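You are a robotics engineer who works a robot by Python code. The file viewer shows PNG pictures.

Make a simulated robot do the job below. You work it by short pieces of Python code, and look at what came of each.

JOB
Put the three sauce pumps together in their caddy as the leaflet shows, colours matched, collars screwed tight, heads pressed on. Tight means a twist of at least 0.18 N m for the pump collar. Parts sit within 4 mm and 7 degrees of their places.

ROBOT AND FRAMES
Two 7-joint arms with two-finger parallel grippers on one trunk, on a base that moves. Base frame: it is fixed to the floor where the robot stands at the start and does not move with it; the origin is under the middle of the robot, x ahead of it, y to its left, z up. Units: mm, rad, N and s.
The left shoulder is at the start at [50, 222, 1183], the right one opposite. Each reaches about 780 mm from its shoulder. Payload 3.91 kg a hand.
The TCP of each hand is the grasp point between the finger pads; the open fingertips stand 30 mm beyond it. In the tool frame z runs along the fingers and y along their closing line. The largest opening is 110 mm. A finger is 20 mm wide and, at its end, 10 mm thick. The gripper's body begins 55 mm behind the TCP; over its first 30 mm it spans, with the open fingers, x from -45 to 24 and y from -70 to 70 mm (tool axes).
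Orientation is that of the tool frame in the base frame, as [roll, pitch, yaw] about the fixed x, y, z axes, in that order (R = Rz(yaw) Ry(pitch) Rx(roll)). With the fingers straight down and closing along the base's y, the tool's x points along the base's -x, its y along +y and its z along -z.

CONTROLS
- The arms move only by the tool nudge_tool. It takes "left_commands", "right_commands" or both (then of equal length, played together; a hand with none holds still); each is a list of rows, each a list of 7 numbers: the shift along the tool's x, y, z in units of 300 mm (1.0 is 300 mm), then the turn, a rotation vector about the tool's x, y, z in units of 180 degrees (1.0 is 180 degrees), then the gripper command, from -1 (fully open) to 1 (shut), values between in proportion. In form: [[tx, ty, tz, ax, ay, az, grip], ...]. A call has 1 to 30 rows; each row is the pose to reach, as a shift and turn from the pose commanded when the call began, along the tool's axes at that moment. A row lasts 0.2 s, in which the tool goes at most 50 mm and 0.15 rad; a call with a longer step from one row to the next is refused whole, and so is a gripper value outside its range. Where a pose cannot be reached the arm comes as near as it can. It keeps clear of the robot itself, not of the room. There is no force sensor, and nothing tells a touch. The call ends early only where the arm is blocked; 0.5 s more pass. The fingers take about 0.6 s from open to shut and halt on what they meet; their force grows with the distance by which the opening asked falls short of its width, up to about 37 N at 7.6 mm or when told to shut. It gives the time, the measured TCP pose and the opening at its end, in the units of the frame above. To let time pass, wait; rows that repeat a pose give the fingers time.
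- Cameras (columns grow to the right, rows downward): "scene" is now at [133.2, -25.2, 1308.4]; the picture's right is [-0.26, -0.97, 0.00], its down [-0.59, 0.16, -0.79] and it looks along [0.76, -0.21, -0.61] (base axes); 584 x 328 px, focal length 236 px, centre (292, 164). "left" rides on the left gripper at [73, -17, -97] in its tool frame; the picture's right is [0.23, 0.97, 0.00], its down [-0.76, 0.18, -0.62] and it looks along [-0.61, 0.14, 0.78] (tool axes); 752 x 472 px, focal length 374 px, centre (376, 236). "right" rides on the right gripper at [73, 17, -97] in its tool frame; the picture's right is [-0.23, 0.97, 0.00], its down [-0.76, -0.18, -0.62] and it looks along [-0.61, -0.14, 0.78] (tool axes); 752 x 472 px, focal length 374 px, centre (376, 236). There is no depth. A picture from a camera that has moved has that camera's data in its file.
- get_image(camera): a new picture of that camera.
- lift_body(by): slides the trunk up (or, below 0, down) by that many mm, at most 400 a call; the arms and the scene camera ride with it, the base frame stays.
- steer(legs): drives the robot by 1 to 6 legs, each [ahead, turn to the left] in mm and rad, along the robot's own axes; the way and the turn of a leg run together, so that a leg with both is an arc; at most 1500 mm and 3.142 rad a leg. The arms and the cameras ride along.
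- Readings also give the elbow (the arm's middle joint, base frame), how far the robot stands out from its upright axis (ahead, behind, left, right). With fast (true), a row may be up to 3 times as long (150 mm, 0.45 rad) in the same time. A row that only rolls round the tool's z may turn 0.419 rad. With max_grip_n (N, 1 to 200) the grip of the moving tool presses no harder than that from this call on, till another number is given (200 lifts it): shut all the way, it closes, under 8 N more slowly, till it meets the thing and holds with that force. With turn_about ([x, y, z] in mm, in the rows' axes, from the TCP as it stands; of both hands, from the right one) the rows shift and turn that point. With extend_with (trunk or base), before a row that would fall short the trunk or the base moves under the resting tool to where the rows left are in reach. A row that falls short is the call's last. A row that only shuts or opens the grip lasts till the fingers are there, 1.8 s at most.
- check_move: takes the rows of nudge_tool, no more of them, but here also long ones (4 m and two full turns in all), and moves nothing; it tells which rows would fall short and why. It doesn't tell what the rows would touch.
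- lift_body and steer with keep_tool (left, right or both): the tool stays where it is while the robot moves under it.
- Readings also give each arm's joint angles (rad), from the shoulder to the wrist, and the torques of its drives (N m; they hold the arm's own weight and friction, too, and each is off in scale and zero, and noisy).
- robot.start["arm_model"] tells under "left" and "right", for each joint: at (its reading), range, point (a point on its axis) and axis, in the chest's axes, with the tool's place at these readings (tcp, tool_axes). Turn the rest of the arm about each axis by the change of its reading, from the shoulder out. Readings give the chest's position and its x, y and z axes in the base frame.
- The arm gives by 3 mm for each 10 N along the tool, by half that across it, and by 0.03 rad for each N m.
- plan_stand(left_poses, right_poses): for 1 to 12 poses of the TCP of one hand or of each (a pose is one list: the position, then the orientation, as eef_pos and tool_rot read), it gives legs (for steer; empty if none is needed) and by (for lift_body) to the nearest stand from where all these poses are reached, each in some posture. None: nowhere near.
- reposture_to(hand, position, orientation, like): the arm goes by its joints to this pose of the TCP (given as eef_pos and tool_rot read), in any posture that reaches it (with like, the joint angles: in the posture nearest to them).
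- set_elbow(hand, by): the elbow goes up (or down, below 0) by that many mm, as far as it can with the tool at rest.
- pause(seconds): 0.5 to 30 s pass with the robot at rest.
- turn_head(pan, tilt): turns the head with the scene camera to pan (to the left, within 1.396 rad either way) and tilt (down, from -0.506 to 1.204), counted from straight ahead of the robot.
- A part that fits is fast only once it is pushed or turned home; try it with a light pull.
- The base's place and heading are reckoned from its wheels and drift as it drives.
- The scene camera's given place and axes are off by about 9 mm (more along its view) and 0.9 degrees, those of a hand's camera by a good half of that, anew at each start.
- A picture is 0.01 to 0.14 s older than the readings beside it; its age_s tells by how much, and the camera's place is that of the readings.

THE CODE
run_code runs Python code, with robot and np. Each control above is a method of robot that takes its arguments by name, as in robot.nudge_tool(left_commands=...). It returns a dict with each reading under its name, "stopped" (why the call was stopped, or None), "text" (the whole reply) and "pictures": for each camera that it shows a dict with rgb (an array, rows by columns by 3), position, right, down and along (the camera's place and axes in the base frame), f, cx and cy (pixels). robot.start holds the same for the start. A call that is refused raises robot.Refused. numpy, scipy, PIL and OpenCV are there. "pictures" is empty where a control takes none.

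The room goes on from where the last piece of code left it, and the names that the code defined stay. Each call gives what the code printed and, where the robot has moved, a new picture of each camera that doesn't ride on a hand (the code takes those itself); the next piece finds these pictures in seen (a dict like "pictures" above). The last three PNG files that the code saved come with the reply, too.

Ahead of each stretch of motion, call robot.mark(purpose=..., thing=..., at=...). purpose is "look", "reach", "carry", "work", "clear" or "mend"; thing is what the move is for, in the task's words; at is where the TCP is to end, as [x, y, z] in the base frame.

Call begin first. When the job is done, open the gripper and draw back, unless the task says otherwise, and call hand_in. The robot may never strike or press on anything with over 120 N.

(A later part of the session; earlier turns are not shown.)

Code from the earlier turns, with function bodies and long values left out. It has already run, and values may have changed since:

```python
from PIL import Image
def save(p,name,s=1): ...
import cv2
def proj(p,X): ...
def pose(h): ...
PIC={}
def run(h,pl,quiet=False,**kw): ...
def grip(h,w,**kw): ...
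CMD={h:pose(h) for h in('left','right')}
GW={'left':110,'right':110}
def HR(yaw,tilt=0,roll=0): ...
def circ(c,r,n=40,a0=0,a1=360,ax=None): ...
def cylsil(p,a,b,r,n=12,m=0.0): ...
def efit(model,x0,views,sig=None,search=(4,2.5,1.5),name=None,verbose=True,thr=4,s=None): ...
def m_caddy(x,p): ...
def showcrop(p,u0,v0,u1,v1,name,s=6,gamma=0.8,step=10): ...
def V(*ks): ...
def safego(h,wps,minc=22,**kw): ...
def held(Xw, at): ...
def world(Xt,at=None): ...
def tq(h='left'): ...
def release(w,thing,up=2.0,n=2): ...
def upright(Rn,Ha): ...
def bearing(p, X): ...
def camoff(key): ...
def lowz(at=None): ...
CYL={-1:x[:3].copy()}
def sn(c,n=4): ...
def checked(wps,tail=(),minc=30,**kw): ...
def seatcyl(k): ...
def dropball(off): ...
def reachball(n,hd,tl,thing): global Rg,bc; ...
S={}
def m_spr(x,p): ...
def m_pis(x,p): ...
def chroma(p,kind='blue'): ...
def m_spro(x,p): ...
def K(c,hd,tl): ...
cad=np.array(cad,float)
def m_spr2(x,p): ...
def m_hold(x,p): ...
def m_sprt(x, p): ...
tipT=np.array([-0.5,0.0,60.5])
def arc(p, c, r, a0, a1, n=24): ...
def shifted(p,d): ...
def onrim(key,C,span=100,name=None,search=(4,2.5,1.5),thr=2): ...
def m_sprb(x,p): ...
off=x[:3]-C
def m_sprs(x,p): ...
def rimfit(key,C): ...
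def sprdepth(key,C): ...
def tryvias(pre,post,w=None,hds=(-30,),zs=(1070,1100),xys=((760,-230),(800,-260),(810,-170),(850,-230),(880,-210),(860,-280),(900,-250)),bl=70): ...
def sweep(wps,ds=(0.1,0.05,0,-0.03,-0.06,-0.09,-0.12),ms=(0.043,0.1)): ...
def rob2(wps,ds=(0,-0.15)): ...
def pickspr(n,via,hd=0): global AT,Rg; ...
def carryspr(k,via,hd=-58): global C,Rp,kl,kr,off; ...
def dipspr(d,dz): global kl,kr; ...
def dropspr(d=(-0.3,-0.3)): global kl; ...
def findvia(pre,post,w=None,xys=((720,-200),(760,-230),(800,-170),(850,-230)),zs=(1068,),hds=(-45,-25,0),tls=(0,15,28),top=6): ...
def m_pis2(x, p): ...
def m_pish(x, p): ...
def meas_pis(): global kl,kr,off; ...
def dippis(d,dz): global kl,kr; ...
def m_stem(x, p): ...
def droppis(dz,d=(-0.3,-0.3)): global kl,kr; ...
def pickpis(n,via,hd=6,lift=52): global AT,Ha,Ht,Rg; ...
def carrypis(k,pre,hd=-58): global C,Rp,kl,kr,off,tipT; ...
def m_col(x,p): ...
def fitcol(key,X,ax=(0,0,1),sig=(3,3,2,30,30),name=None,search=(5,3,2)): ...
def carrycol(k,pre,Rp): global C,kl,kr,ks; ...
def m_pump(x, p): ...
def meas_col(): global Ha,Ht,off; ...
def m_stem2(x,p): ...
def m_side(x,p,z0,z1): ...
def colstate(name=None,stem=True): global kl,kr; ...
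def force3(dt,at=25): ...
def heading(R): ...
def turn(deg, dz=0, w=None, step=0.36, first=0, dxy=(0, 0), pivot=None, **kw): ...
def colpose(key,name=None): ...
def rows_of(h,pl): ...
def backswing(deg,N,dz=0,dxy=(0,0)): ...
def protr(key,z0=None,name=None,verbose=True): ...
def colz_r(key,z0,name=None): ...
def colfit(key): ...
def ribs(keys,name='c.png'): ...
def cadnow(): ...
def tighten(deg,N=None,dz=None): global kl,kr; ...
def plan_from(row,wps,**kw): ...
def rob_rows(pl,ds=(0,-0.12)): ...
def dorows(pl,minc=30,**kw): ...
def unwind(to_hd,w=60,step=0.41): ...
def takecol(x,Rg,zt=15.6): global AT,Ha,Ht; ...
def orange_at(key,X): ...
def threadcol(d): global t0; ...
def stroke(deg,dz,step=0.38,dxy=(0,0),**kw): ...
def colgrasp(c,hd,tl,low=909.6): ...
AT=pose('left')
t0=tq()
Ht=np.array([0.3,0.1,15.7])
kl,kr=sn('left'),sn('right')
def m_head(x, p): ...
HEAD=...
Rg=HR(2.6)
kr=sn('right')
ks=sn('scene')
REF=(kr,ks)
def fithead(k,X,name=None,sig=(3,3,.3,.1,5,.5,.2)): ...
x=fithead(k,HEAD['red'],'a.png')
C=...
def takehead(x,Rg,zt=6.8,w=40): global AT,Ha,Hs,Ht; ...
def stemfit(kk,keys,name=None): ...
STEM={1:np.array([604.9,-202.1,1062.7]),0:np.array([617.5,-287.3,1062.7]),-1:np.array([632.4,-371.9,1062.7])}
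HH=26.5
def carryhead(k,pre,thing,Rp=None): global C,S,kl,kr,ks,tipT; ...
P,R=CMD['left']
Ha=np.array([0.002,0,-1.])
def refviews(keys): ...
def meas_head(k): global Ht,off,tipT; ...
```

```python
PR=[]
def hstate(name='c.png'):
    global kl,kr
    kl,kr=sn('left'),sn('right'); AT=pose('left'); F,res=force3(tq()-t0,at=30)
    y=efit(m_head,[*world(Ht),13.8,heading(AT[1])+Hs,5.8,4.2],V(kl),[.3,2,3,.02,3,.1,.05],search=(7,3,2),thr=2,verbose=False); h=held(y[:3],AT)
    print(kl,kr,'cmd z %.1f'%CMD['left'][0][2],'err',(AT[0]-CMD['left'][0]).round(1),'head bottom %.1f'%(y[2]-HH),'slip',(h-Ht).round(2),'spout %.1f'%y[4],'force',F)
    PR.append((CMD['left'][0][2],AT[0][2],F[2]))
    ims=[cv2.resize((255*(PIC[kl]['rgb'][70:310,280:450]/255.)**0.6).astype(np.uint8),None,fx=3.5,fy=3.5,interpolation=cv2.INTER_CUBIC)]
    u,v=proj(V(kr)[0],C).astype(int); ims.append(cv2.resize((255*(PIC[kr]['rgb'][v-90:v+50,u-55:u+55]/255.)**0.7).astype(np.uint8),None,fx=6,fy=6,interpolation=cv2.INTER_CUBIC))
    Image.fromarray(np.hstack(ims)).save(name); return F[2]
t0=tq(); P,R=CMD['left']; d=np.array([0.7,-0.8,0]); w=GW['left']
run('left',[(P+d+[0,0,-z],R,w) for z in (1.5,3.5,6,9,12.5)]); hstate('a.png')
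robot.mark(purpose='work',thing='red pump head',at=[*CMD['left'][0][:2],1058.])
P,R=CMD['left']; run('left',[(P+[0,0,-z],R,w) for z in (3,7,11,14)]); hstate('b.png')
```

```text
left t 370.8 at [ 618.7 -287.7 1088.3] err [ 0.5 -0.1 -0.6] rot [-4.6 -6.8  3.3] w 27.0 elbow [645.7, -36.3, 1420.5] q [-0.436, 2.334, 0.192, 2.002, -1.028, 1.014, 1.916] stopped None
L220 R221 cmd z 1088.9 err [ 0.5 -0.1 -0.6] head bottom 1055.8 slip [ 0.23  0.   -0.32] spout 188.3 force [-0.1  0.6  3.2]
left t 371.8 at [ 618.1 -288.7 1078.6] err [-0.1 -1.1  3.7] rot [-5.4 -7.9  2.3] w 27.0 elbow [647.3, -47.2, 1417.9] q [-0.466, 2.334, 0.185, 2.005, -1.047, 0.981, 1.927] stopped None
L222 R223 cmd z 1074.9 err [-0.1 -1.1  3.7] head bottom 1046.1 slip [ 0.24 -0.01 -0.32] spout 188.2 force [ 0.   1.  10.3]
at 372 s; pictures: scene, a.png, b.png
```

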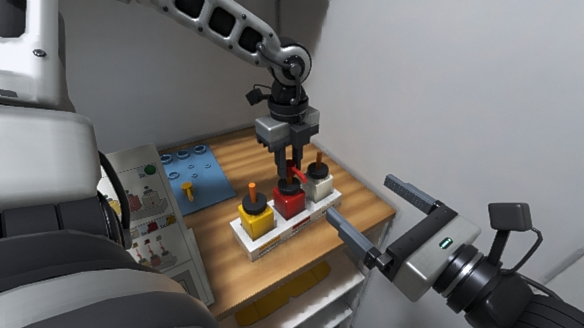

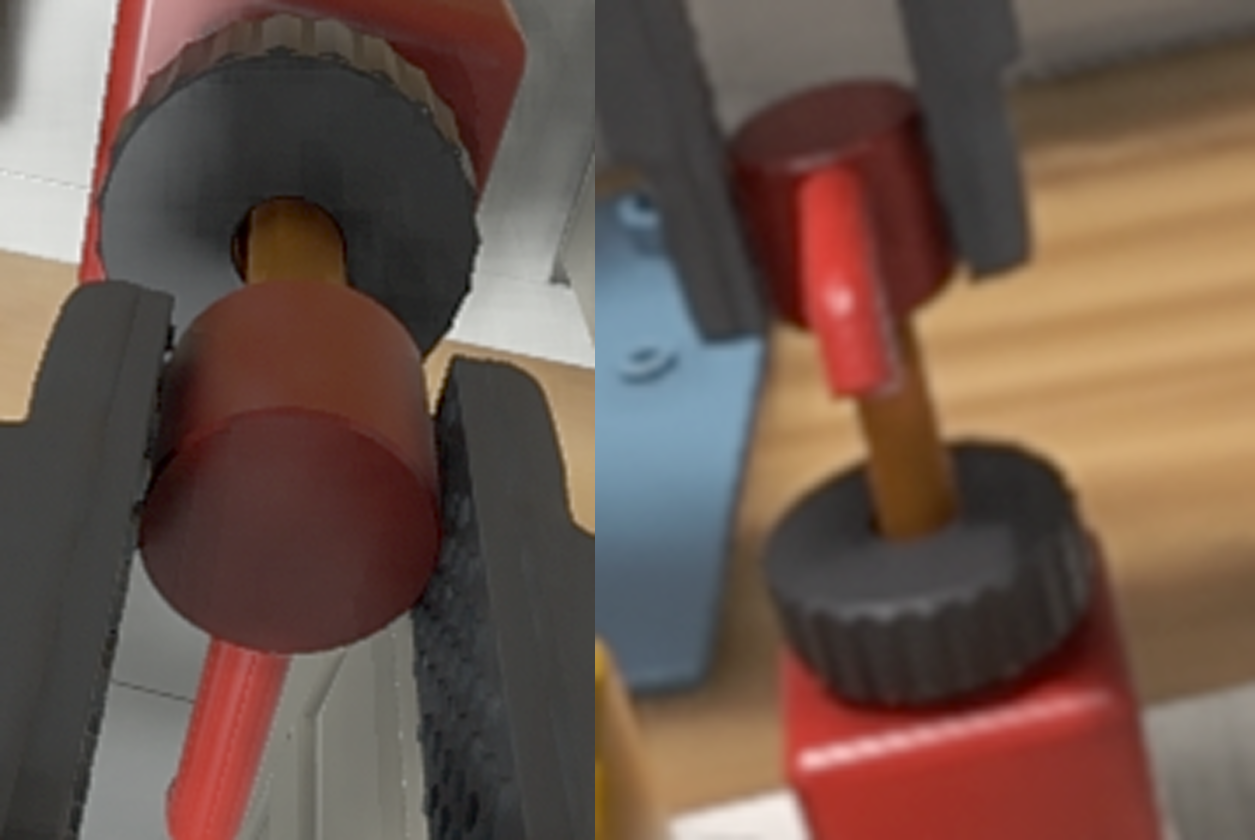

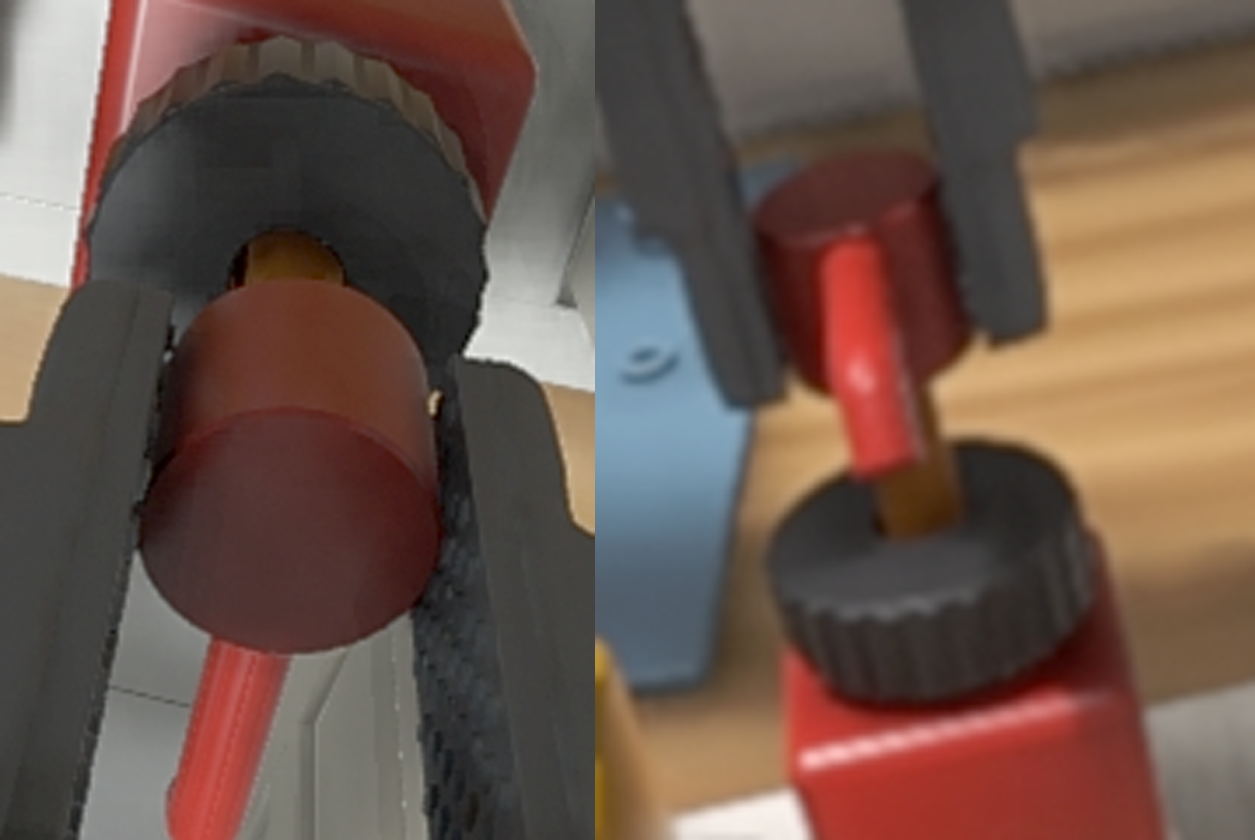

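```python
P,R=CMD['left']; run('left',[(P+[0,0,-z],R,w) for z in (3,6,8)],max_grip_n=40); f=hstate('a.png')
if f<22:
    P,R=CMD['left']; run('left',[(P+[0,0,-z],R,w) for z in (3,6)]); f=hstate('b.png')
```

```text
left t 372.5 at [ 617.8 -288.  1077.9] err [-0.4 -0.4 11. ] rot [-11.7 -13.    1.3] w 27.1 elbow [646.8, -43.1, 1420.3] q [-0.471, 2.337, 0.185, 2.005, -1.054, 0.97, 1.932] stopped None
L224 R225 cmd z 1066.9 err [-0.4 -0.4 11. ] head bottom 1045.5 slip [ 0.09  0.14 -0.47] spout 188.1 force [ 0.5  4.4 26.5]
at 373 s; pictures: scene, a.png
```

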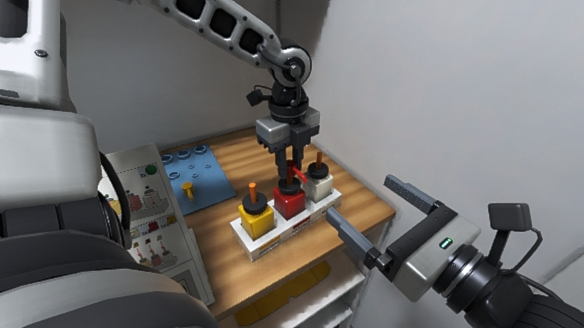

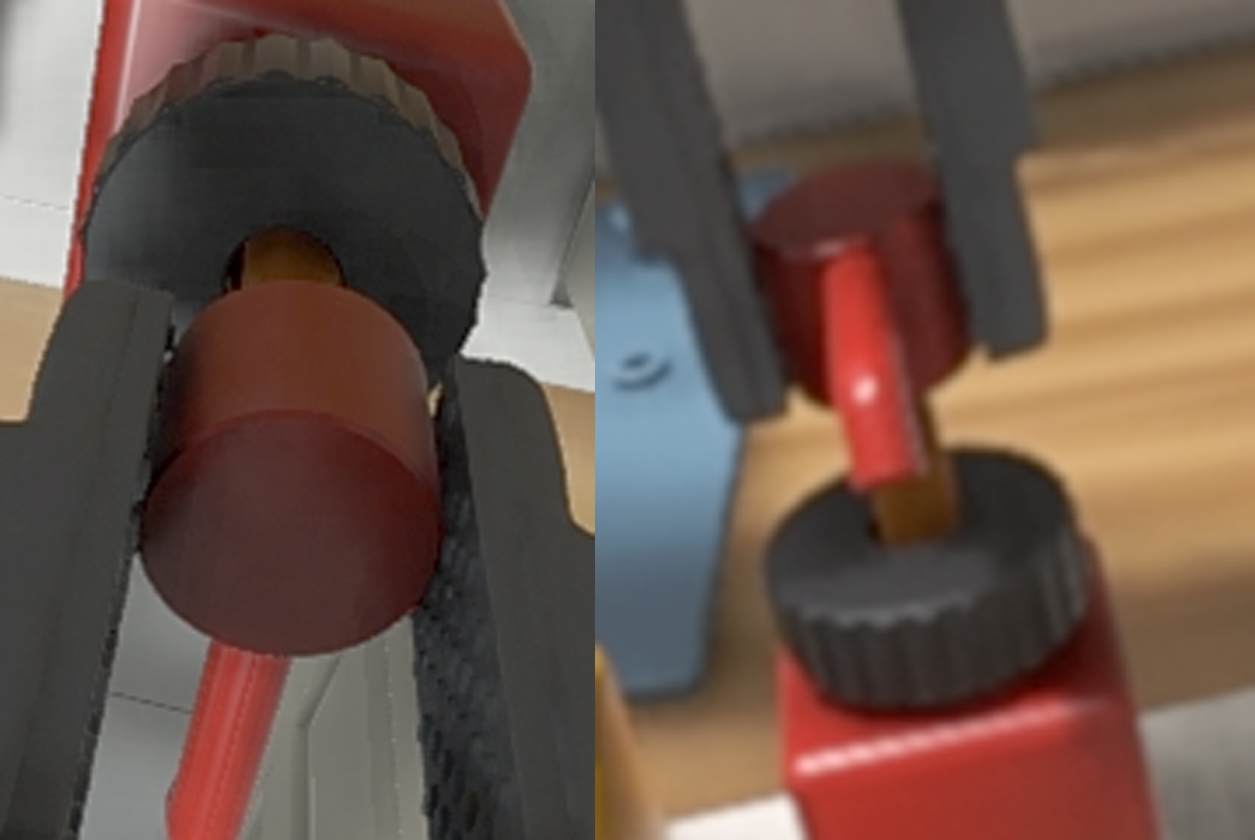

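```python
a=PIC['L_a']['rgb'][145:230,355:460][::-1,::-1]; Image.fromarray(cv2.resize((255*(a/255.)**0.7).astype(np.uint8),None,fx=12,fy=12,interpolation=cv2.INTER_CUBIC)).save('a.png')
showcrop(PIC['R_a'],425,160,525,275,'b.png',s=9,gamma=1.0)
print([ (k,PIC[k]['cam']) for k in list(PIC)[:8]])
showcrop(PIC['scene_1'],0,0,584,328,'c.png',s=2,gamma=1.0,step=50)
```

```text
Traceback (most recent call last):
  File "code184", line 3, in <module>
    print([ (k,PIC[k]['cam']) for k in list(PIC)[:8]])
               ~~~~~~^^^^^^^
KeyError: 'cam'
at 373 s; pictures: a.png, b.png
```

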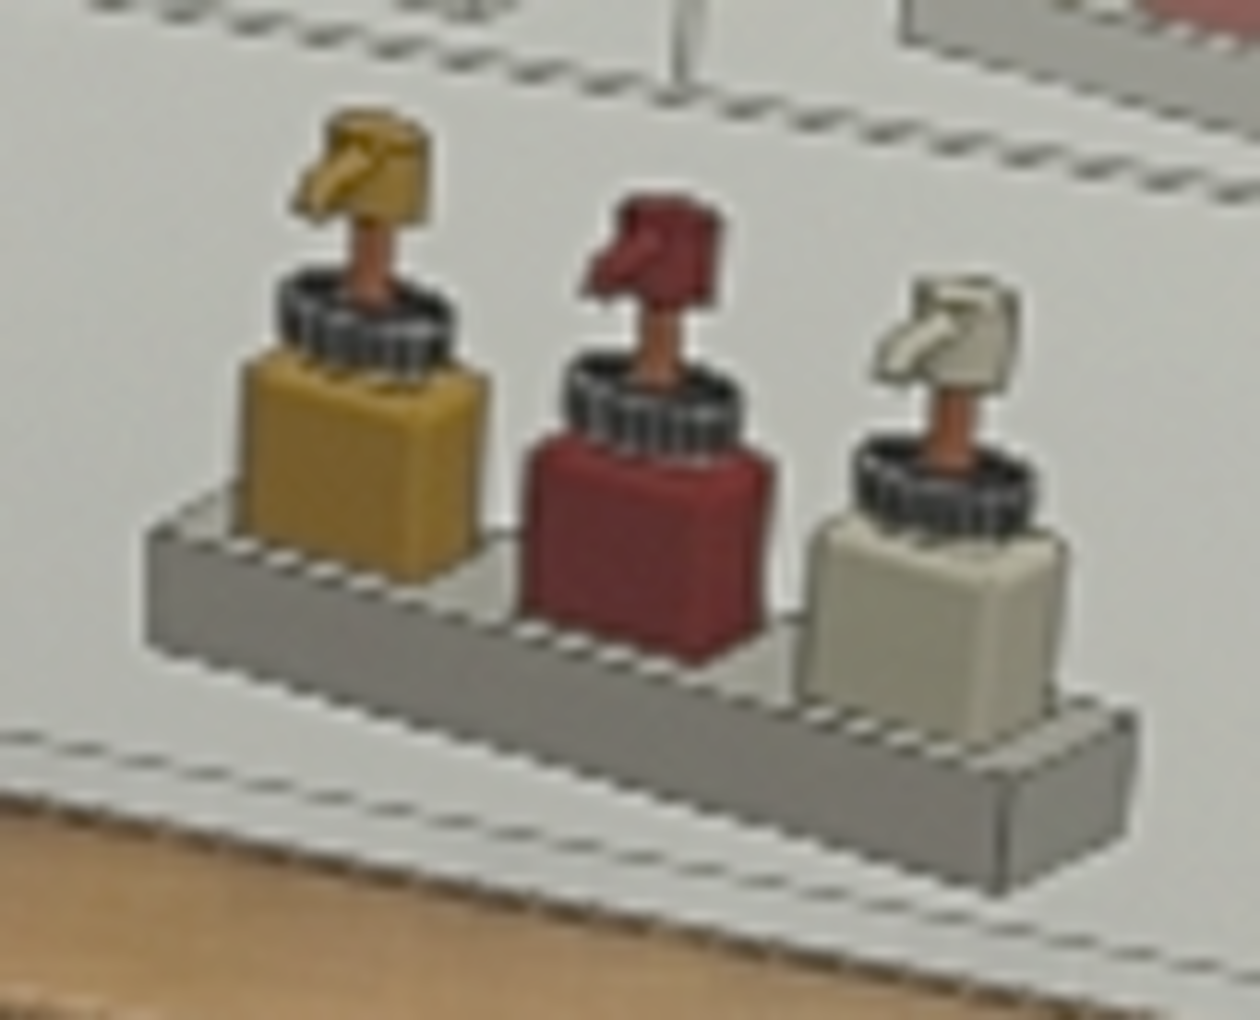

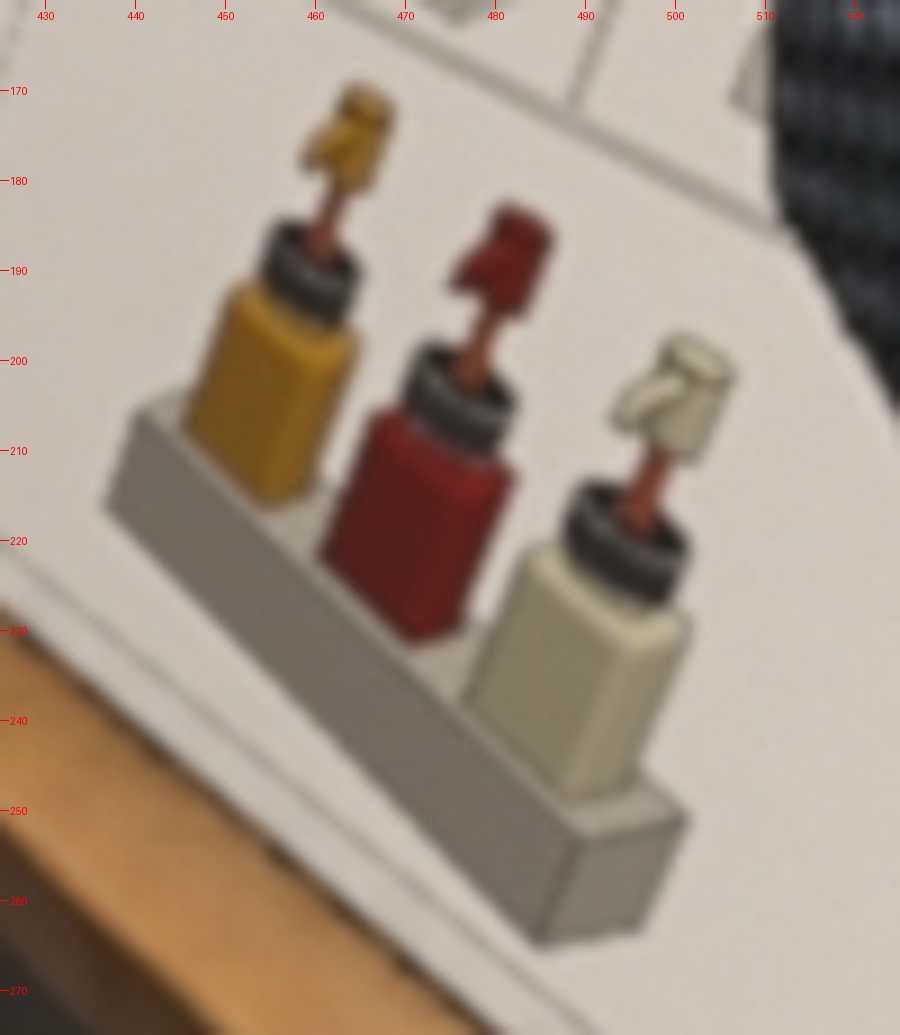

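```python
kr0=kr
P,R=CMD['left']; run('left',[(np.r_[P[:2],z],R,w) for z in (1072,1079,1085,1090,1093)]); f=hstate('a.png')
print('collar z',colz_r(kr,1022),'before',colz_r(kr0,1020))
u,v=proj(V(kr)[0],C).astype(int)
Image.fromarray(np.hstack([cv2.resize(PIC[k]['rgb'][v-100:v+100,u-55:u+65],None,fx=5,fy=5,interpolation=cv2.INTER_CUBIC) for k in (kr0,kr)])).save('b.png')
```

```text
left t 373.9 at [ 618.7 -288.5 1090.7] err [ 0.5 -0.9 -2.3] rot [ 0.3 -6.   4.4] w 27.1 elbow [647.4, -39.7, 1423.8] q [-0.433, 2.34, 0.192, 1.997, -1.018, 1.023, 1.911] stopped None
L226 R227 cmd z 1093.0 err [ 0.5 -0.9 -2.3] head bottom 1058.5 slip [ 0.18  0.07 -0.63] spout 188.3 force [-0.   0.2 -0.3]
collar z [   0.11 1023.19] before [   0.5  1019.93]
at 374 s; pictures: scene, a.png, b.png
```

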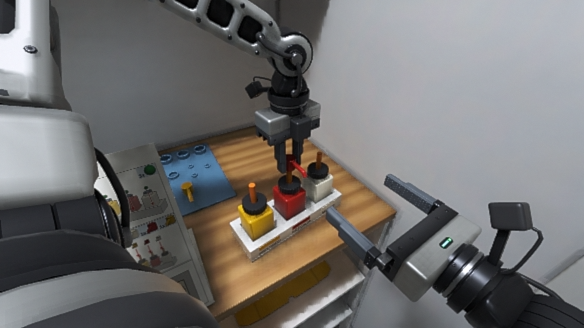

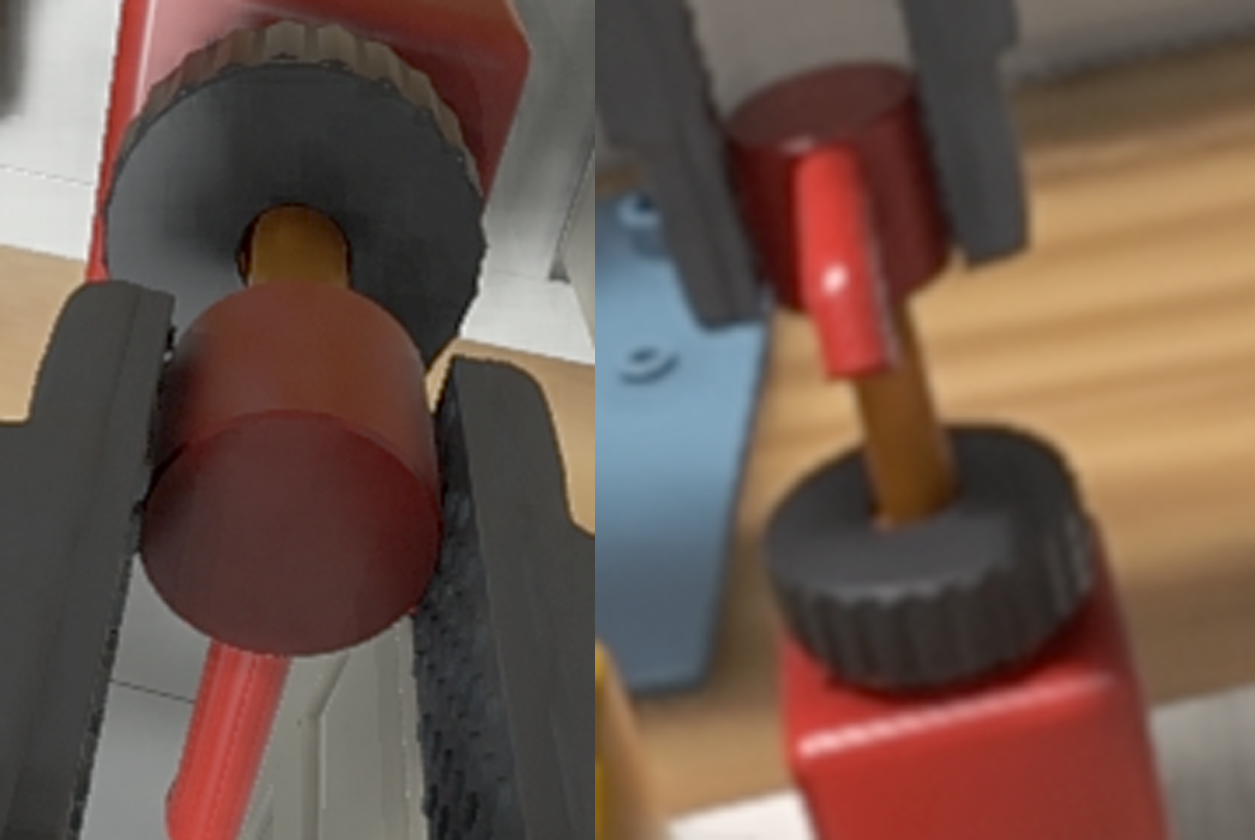

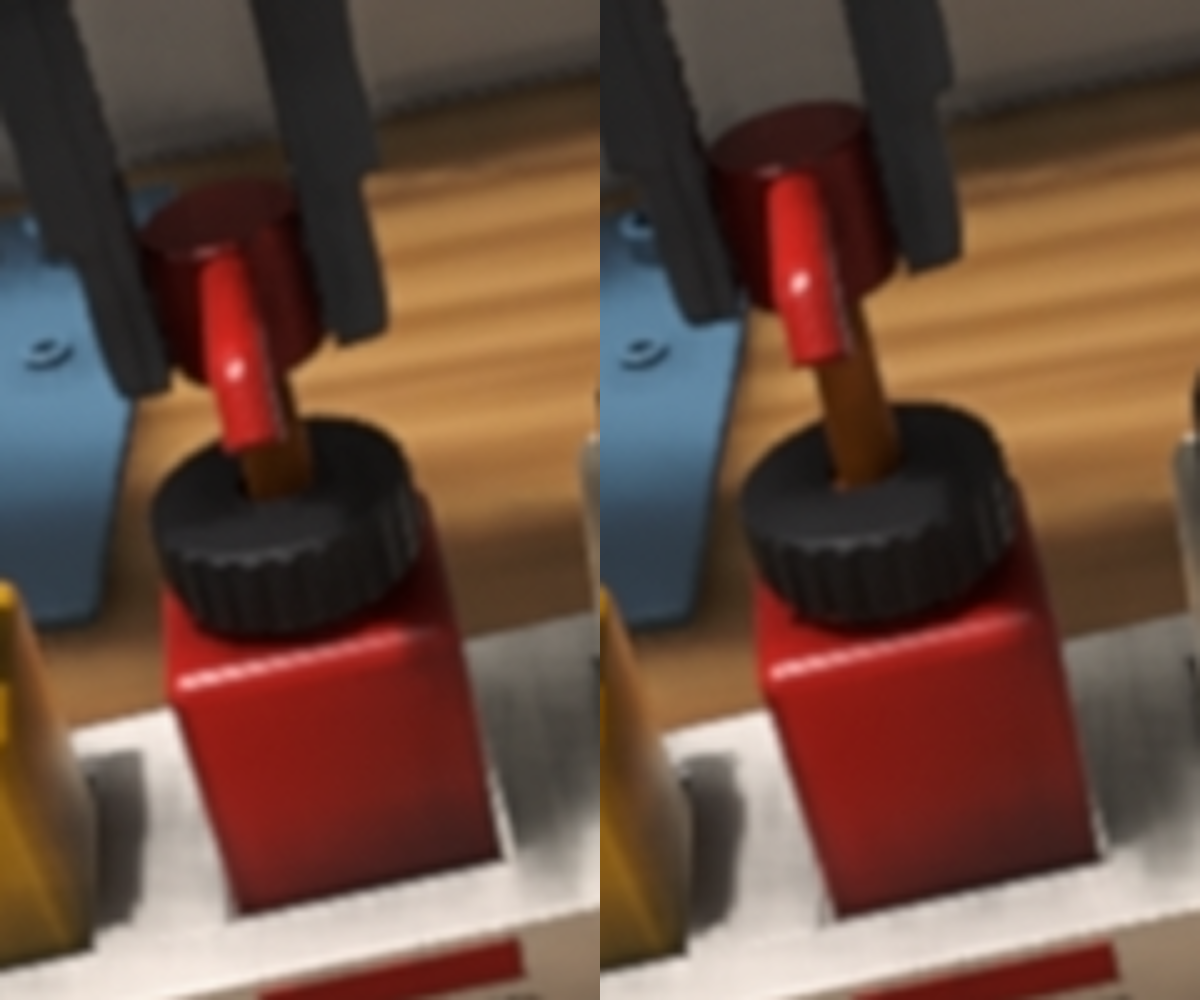

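```python
def setback(thing,z=1078.0):
    global kl,kr
    P,R=CMD['left']; w=GW['left']; run('left',[(np.r_[P[:2],zz],R,w) for zz in (P[2]-3,P[2]-7,z+3,z)]); print('force',force3(tq()-t0,at=30)[0])
    release(44,thing,up=0,n=1)
    kl,kr=sn('left'),sn('right'); AT=pose('left')
    y=efit(m_head,[*world(Ht),13.8,heading(AT[1])+Hs,5.8,4.2],V(kl),[.5,2,3,.02,3,.1,.05],search=(7,3,2),thr=2,name='a.png'); print('head top',y[:3],'spout',y[4],'collar',colz_r(kr,1020)); save(PIC[kr],'right.png',2)
setback('red pump head')
P,R=CMD['left']; Rg=HR(2.6); G=np.r_[HEAD['yellow'][:2],939.8]-[-0.3,-0.3,-0.5]
via=findvia([(P+[3,0,40],R,44,14)],[(G+[-2,-10,80],Rg,44,30),(G+[0,0,36],Rg,44),(G,Rg)],44,xys=((730,-240),(760,-200),(790,-170)),zs=(1100,1080),hds=(-10,5),tls=(0,12))
```

```text
left t 375.1 at [ 618.6 -288.7 1079. ] err [ 0.4 -1.1  1. ] rot [-1.6 -6.3  4.3] w 27.1 elbow [643.0, -44.4, 1419.7] q [-0.469, 2.342, 0.185, 2.002, -1.04, 0.983, 1.925] stopped None
force [0.3 0.6 3.3]
fit [ 618.63 -287.68 1073.65   13.81  188.3     5.79    4.23] sd [0.15 0.06 0.21 0.02 0.09 0.1  0.03] n [64] med px 0.07
head top [ 618.634 -287.676 1073.654] spout 188.30494667711108 collar [   0.03 1019.94]
(67, 74, 0.0, 14, (730, -240), 1100, 5, 0, array([ 0.19,  1.86, -0.93,  1.59, -1.21,  0.87,  1.01]), array([ 683.,   90., 1311.]))
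(67, 81, 0.0, 14, (730, -240), 1080, -10, 0, array([ 0.17,  1.86, -0.92,  1.59, -1.21,  0.86,  1.  ]), array([ 683.,   89., 1313.]))
(67, 77, 0.0, 14, (730, -240), 1080, 5, 0, array([ 0.17,  1.87, -0.92,  1.59, -1.2 ,  0.86,  1.  ]), array([ 683.,   88., 1313.]))
(67, 76, 0.0, 14, (760, -200), 1080, -10, 0, array([ 0.19,  1.86, -0.93,  1.59, -1.21,  0.87,  1.  ]), array([ 683.,   90., 1312.]))
(67, 72, 0.0, 14, (760, -200), 1080, 5, 0, array([ 0.19,  1.86, -0.93,  1.59, -1.21,  0.87,  1.  ]), array([ 683.,   90., 1312.]))
(68, 73, 0.0, 14, (730, -240), 1080, 5, 12, array([ 0.15,  1.87, -0.91,  1.59, -1.2 ,  0.85,  1.  ]), array([ 683.,   87., 1314.]))
at 376 s; pictures: scene, a.png, right.png
```

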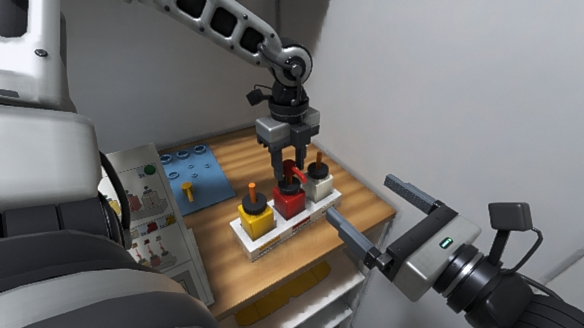

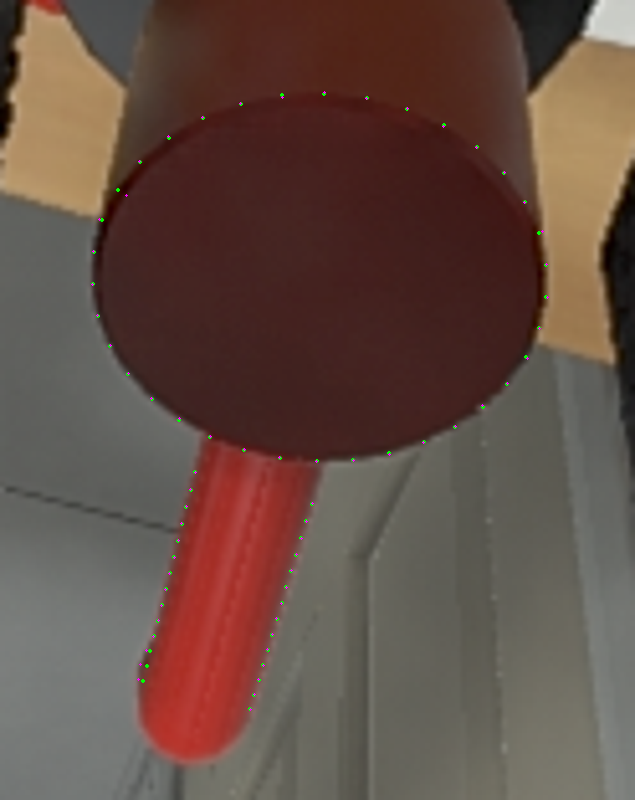

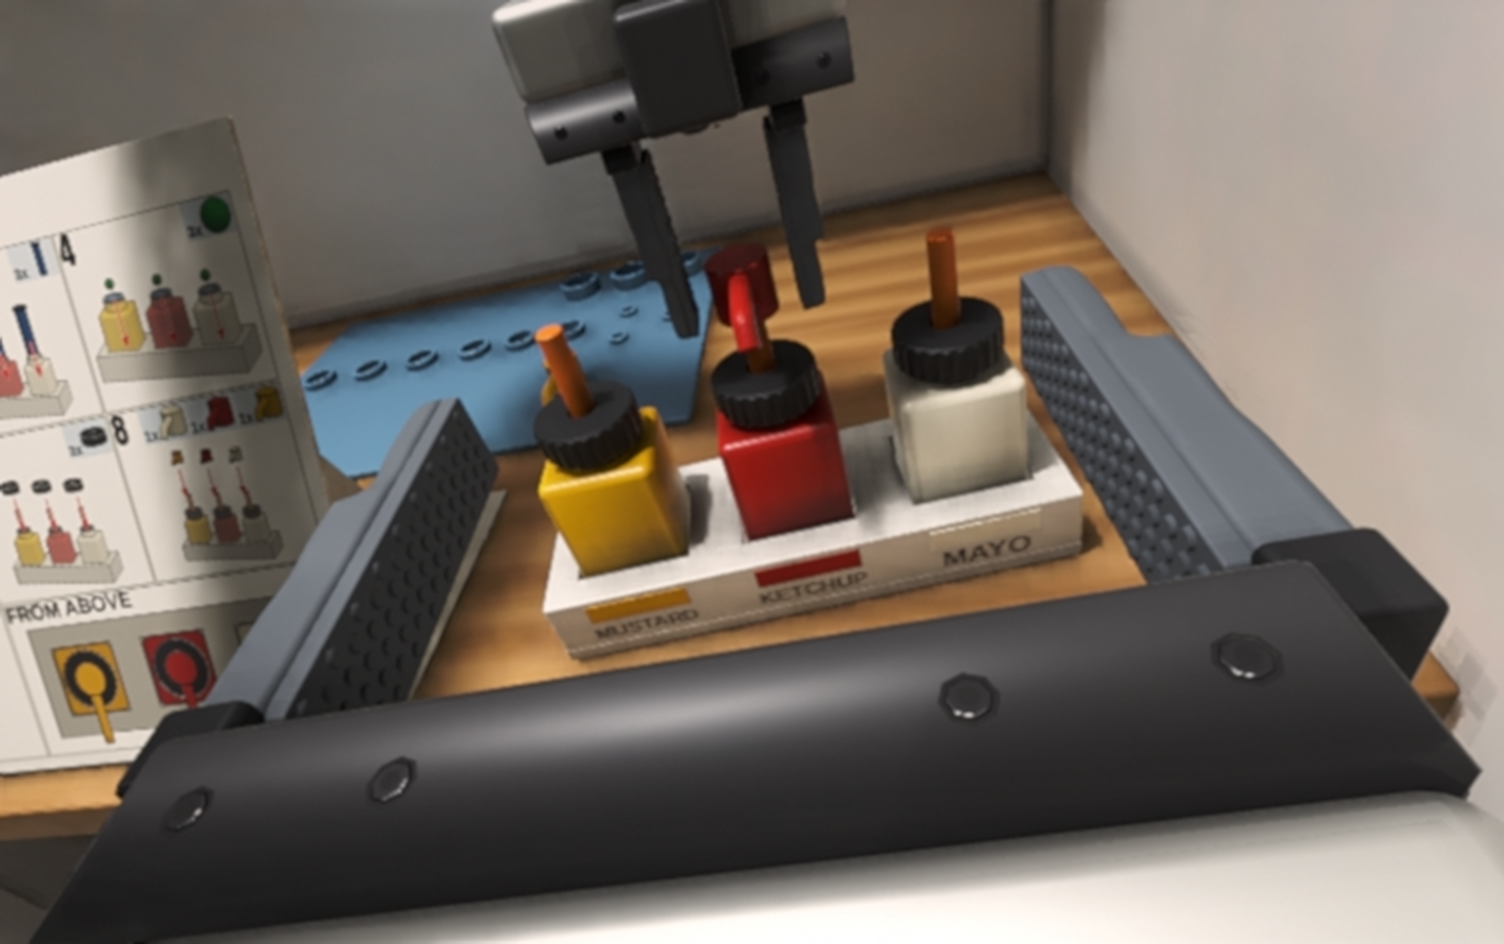

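```python
robot.mark(purpose='reach',thing='yellow pump head',at=G.tolist())
checked([(P+[3,0,40],R,44,14),([745,-225,1088],HR(5,0),44,70),(G+[-2,-10,80],Rg,44,30),(G+[0,0,36],Rg,44)],[(G,Rg)],max_grip_n=30)
k=sn('left'); REF=(sn('right'),sn('scene')); x=fithead(k,HEAD['yellow']); print('in hand',held(x[:3],pose('left'))); assert np.hypot(*(x[:2]-HEAD['yellow'][:2]))<3
takehead(x,Rg)
s=stemfit(1,REF); print(s[:3]-STEM[1])
P,R=CMD['left']; Ha=np.array([0.002,0,-1.])
carryhead(1,[(P+[0,0,42],R,None,18),([770,-185,1122],HR(5,0),None,70)],'yellow pump head')
meas_head(1)
```

```text
(68, 76, 0.0, 14, 0.19, array([ 0.173,  1.864, -0.92 ,  1.593, -1.205,  0.861,  1.002]))
every row is in reach
rows 13 clear arm/hand [82 76] ik err 0.0 q end [ 0.21  1.95 -0.91  1.63 -1.15  0.91  0.98] elbow [ 674.   94. 1336.]
left t 378.7 at [828.7 -82.1 975.3] err [ 1.6  0.8 -1. ] rot [ 2.8 -3.9  4.6] w 43.8 elbow [673.0, 92.8, 1338.6] q [0.225, 1.953, -0.929, 1.637, -1.157, 0.908, 0.988] stopped None
   clear now (82, 157) chest z 1240.2
fit [827.23 -83.89 933.09  13.58 182.61   5.79   4.19] sd [0.16 0.07 0.29 0.05 0.14 0.48 0.04] n [64] med px 0.11
in hand [-1.731  1.822 42.195]
rows 4 clear arm/hand [ 68 160] ik err 0.1 q end [ 0.19  1.86 -0.92  1.6  -1.21  0.87  1.01] elbow [ 683.   90. 1312.]
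left t 379.9 at [826.8 -84.8 940.3] err [ 0.9 -0.6 -0.6] rot [ 2.8 -3.9  4.6] w 40.5 elbow [680.7, 87.5, 1314.8] q [0.18, 1.866, -0.925, 1.6, -1.216, 0.859, 1.019] stopped None
   clear now (68, 173) chest z 1240.2
fit [826.67 -84.18 933.16  13.84 182.58   5.67   4.3 ] sd [0.2  0.06 0.28 0.05 0.12 0.47 0.04] n [64] med px 0.09
in hand [-0.131 -0.605  7.142] finger 910.2156735889469
left t 380.6 at [826.6 -84.7 940.5] err [ 0.7 -0.5 -0.4] rot [ 2.8 -3.9  4.6] w 27.1 elbow [680.7, 87.5, 1314.8] q [0.18, 1.868, -0.925, 1.602, -1.216, 0.859, 1.019] stopped None
L234
fit [826.14 -84.86 933.3   13.89 182.06   5.86   4.3 ] sd [0.2  0.08 0.28 0.05 0.15 0.47 0.04] n [48] med px 0.09
[-0.499  0.155  7.202] [ 0.004 -0.003 -1.   ] spout - heading 179.20009481128443
fit [ 605.39 -202.35 1061.38    6.04] sd [0.21 0.1  0.17 0.08] n [51, 52] med px 0.16
[ 0.489 -0.249 -1.321]
(70, 56, 0.1, 14, 0.15, array([-0.158,  2.219, -0.161,  2.301, -1.244,  0.919,  2.014]))
every row is in reach
rows 16 clear arm/hand [71 55] ik err 0.1 q end [ 0.01  2.25 -0.15  2.28 -1.09  1.06  1.92] elbow [ 636.   53. 1426.]
left t 384.3 at [ 604.9 -201.8 1101. ] err [-0.2 -0.3 -1.3] rot [-8.2 -3.3  3.2] w 27.1 elbow [634.9, 50.4, 1427.7] q [0.014, 2.257, -0.155, 2.292, -1.093, 1.045, 1.93] stopped None
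   clear now (98, 67) chest z 1239.5
L235 R236 S237
fit [ 604.53 -202.05 1093.87   13.84  188.64    5.82    4.15] sd [0.14 0.09 0.19 0.04 0.15 0.2  0.03] n [49] med px 0.15
in hand [-0.436  0.128  7.125] spout 188.64189036886745
fit [ 604.38 -201.91 1021.56] sd [0.1  0.06 0.33] n [65] med px 0.45
fit [0.48 0.03 5.99] sd [0.07 0.15 0.04] n [27] med px 0.13
tip - collar [ 0.23 -0.36] tip height 2.613123497625608 | stem - collar, sideways 0.55 dir [ 0.34 -0.94]
fit [ 605.39 -202.35 1061.38    6.04] sd [0.21 0.1  0.17 0.08] n [51, 52] med px 0.16
fit [ 603.69 -202.   1019.47] sd [0.25 0.14 0.16] n [57, 59] med px 0.22
stem - collar by the cameras at rest [ 1.69 -0.34] sideways 0.9
tip - stem top [-0.67  0.01  2.61]
at 384 s; pictures: scene, e.png, a.png, b.png
```

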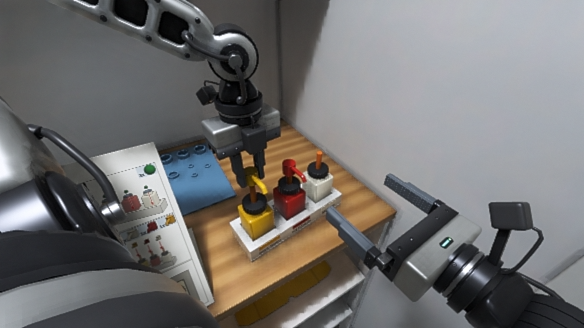

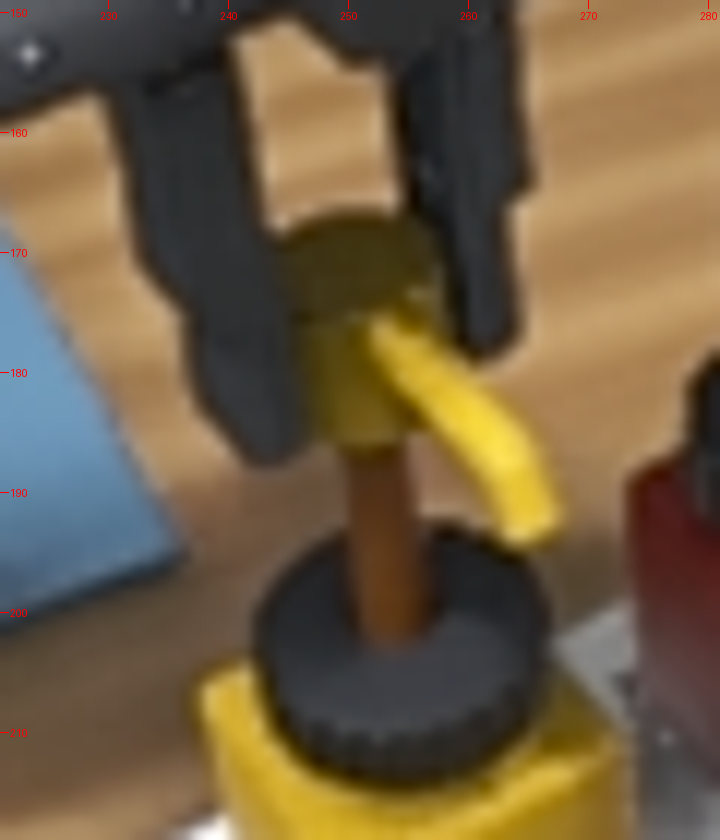

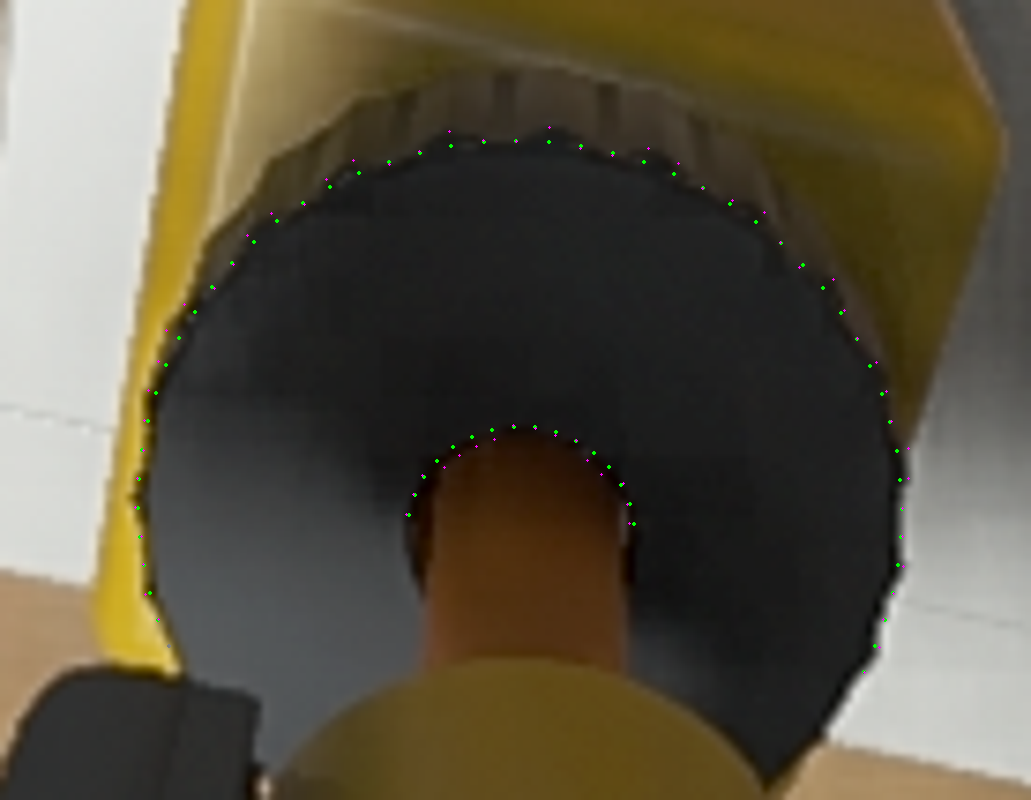

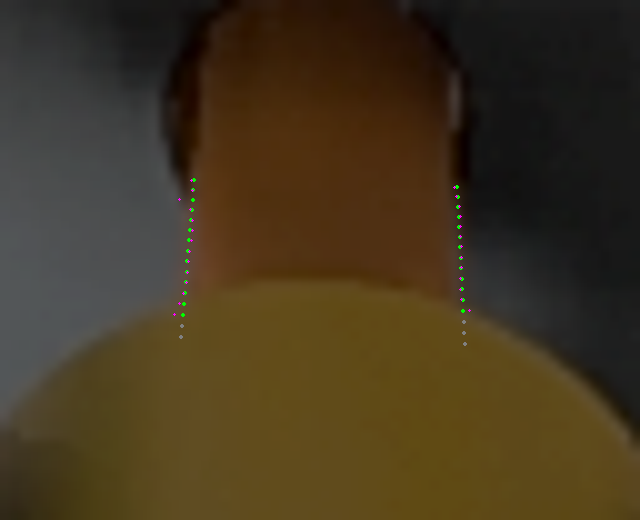

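```python
import inspect
t0=tq(); P,R=CMD['left']; w=GW['left']; d=np.array([0.4,-0.1,0])
robot.mark(purpose='carry',thing='yellow head',at=(P+d+[0,0,-12.5]).tolist())
run('left',[(P+d+[0,0,-z],R,w) for z in (1.5,3.5,6,9,12.5)]); hstate('a.png')
```

```text
left t 385.5 at [ 605.4 -202.2 1088.7] err [-0.1 -0.6 -1.1] rot [-6.7 -6.1  2.1] w 27.1 elbow [640.3, 49.2, 1426.8] q [-0.023, 2.25, -0.161, 2.297, -1.126, 1.012, 1.95] stopped None
L238 R239 cmd z 1089.8 err [-0.1 -0.6 -1.1] head bottom 1055.2 slip [ 0.16 -0.02 -0.22] spout 188.5 force [-0.2  0.5  3.2]
at 386 s; pictures: scene, a.png
```

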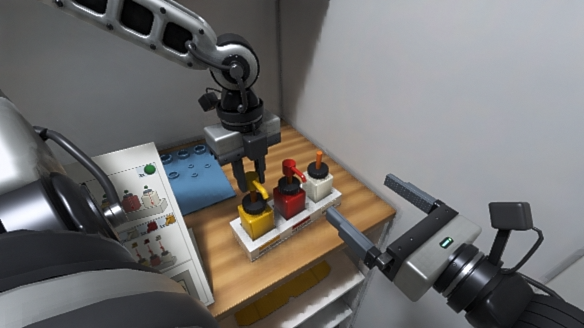

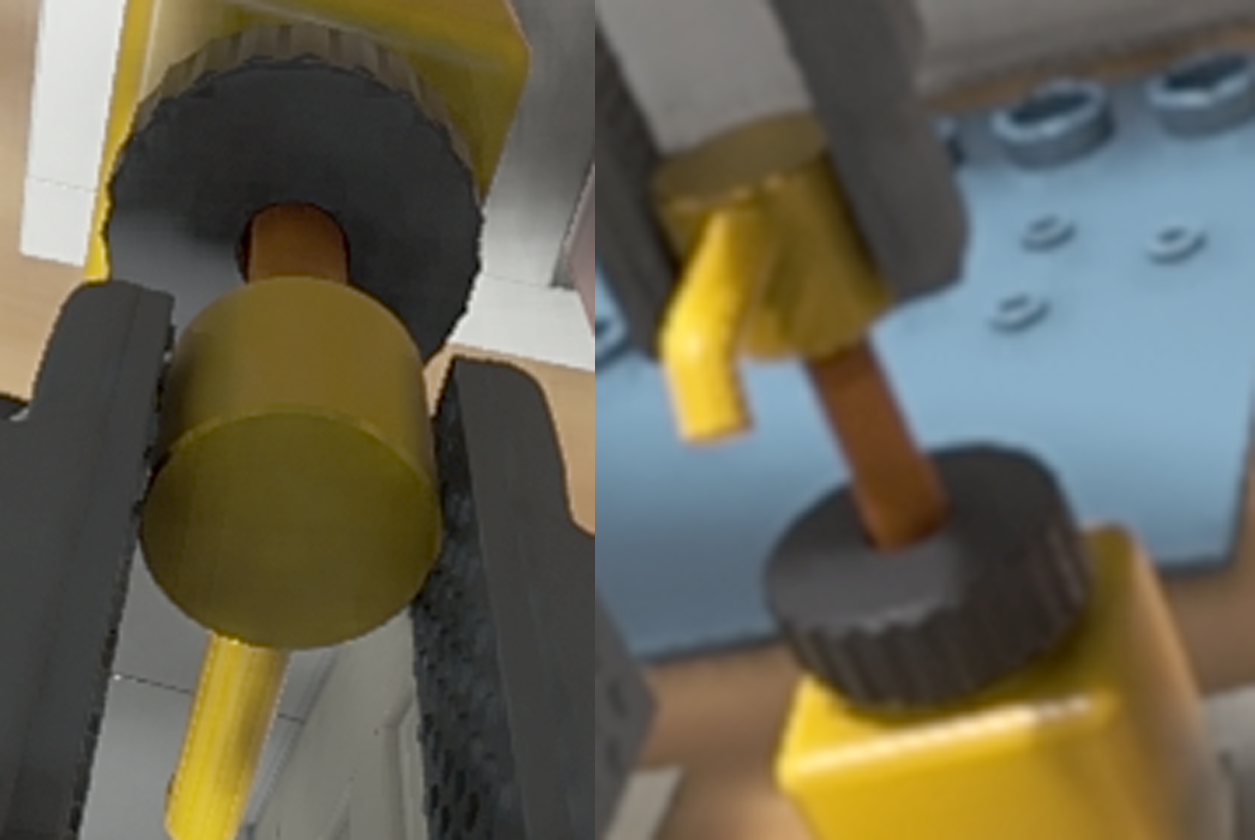

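```python
P,R=CMD['left']; w=GW['left']
robot.mark(purpose='work',thing='yellow head',at=[float(P[0]),float(P[1]),1078.0])
run('left',[(np.r_[P[:2],z],R,w) for z in (1086,1082,1078,1074,1070.5,1068)],max_grip_n=40); hstate('a.png')
```

```text
left t 387.1 at [ 603.8 -202.8 1077.6] err [-1.7 -1.2  9.6] rot [-11.  -10.9   2.1] w 27.1 elbow [644.1, 38.0, 1422.0] q [-0.073, 2.244, -0.161, 2.302, -1.175, 0.969, 1.979] stopped None
L240 R241 cmd z 1068.0 err [-1.7 -1.2  9.6] head bottom 1044.9 slip [-0.42  0.17 -1.04] spout 188.3 force [ 0.4  3.  27.5]
at 387 s; pictures: scene, a.png
```

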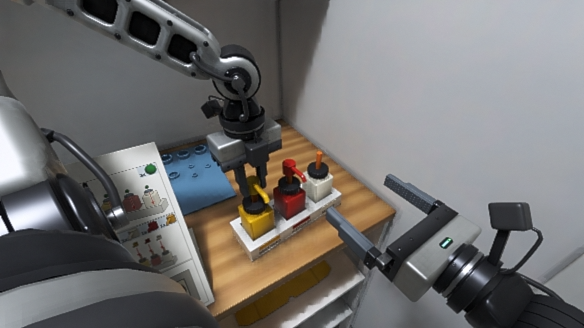

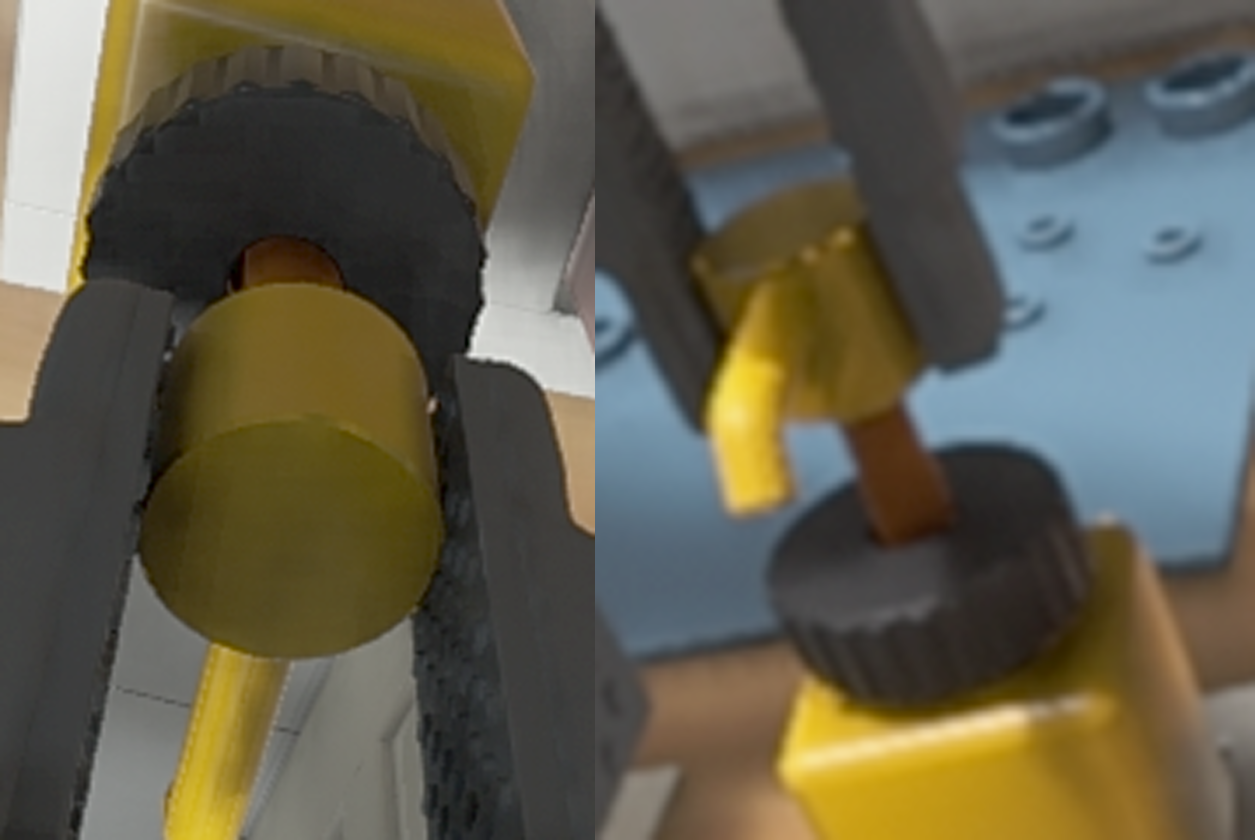

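```python
P,R=CMD['left']; w=GW['left']; print('collar before',colz_r(kr,1020))
robot.mark(purpose='work',thing='yellow head',at=[float(P[0]),float(P[1]),1086.0])
run('left',[(np.r_[P[:2],z],R,w) for z in (1073,1080,1086,1090.5,1093)]); hstate('a.png'); print('collar',colz_r(kr,1022))
```

```text
collar before [   0.67 1019.08]
left t 388.3 at [ 606.  -203.2 1090.4] err [ 0.5 -1.6 -2.6] rot [-5.9 -5.   5.2] w 27.1 elbow [636.7, 45.3, 1424.4] q [-0.016, 2.251, -0.162, 2.297, -1.122, 1.016, 1.944] stopped None
L242 R243 cmd z 1093.0 err [ 0.5 -1.6 -2.6] head bottom 1057.5 slip [-0.7   0.19 -0.82] spout 188.5 force [ 0.2  0.2 -1.7]
collar [   0.92 1023.07]
at 388 s; pictures: scene, a.png
```

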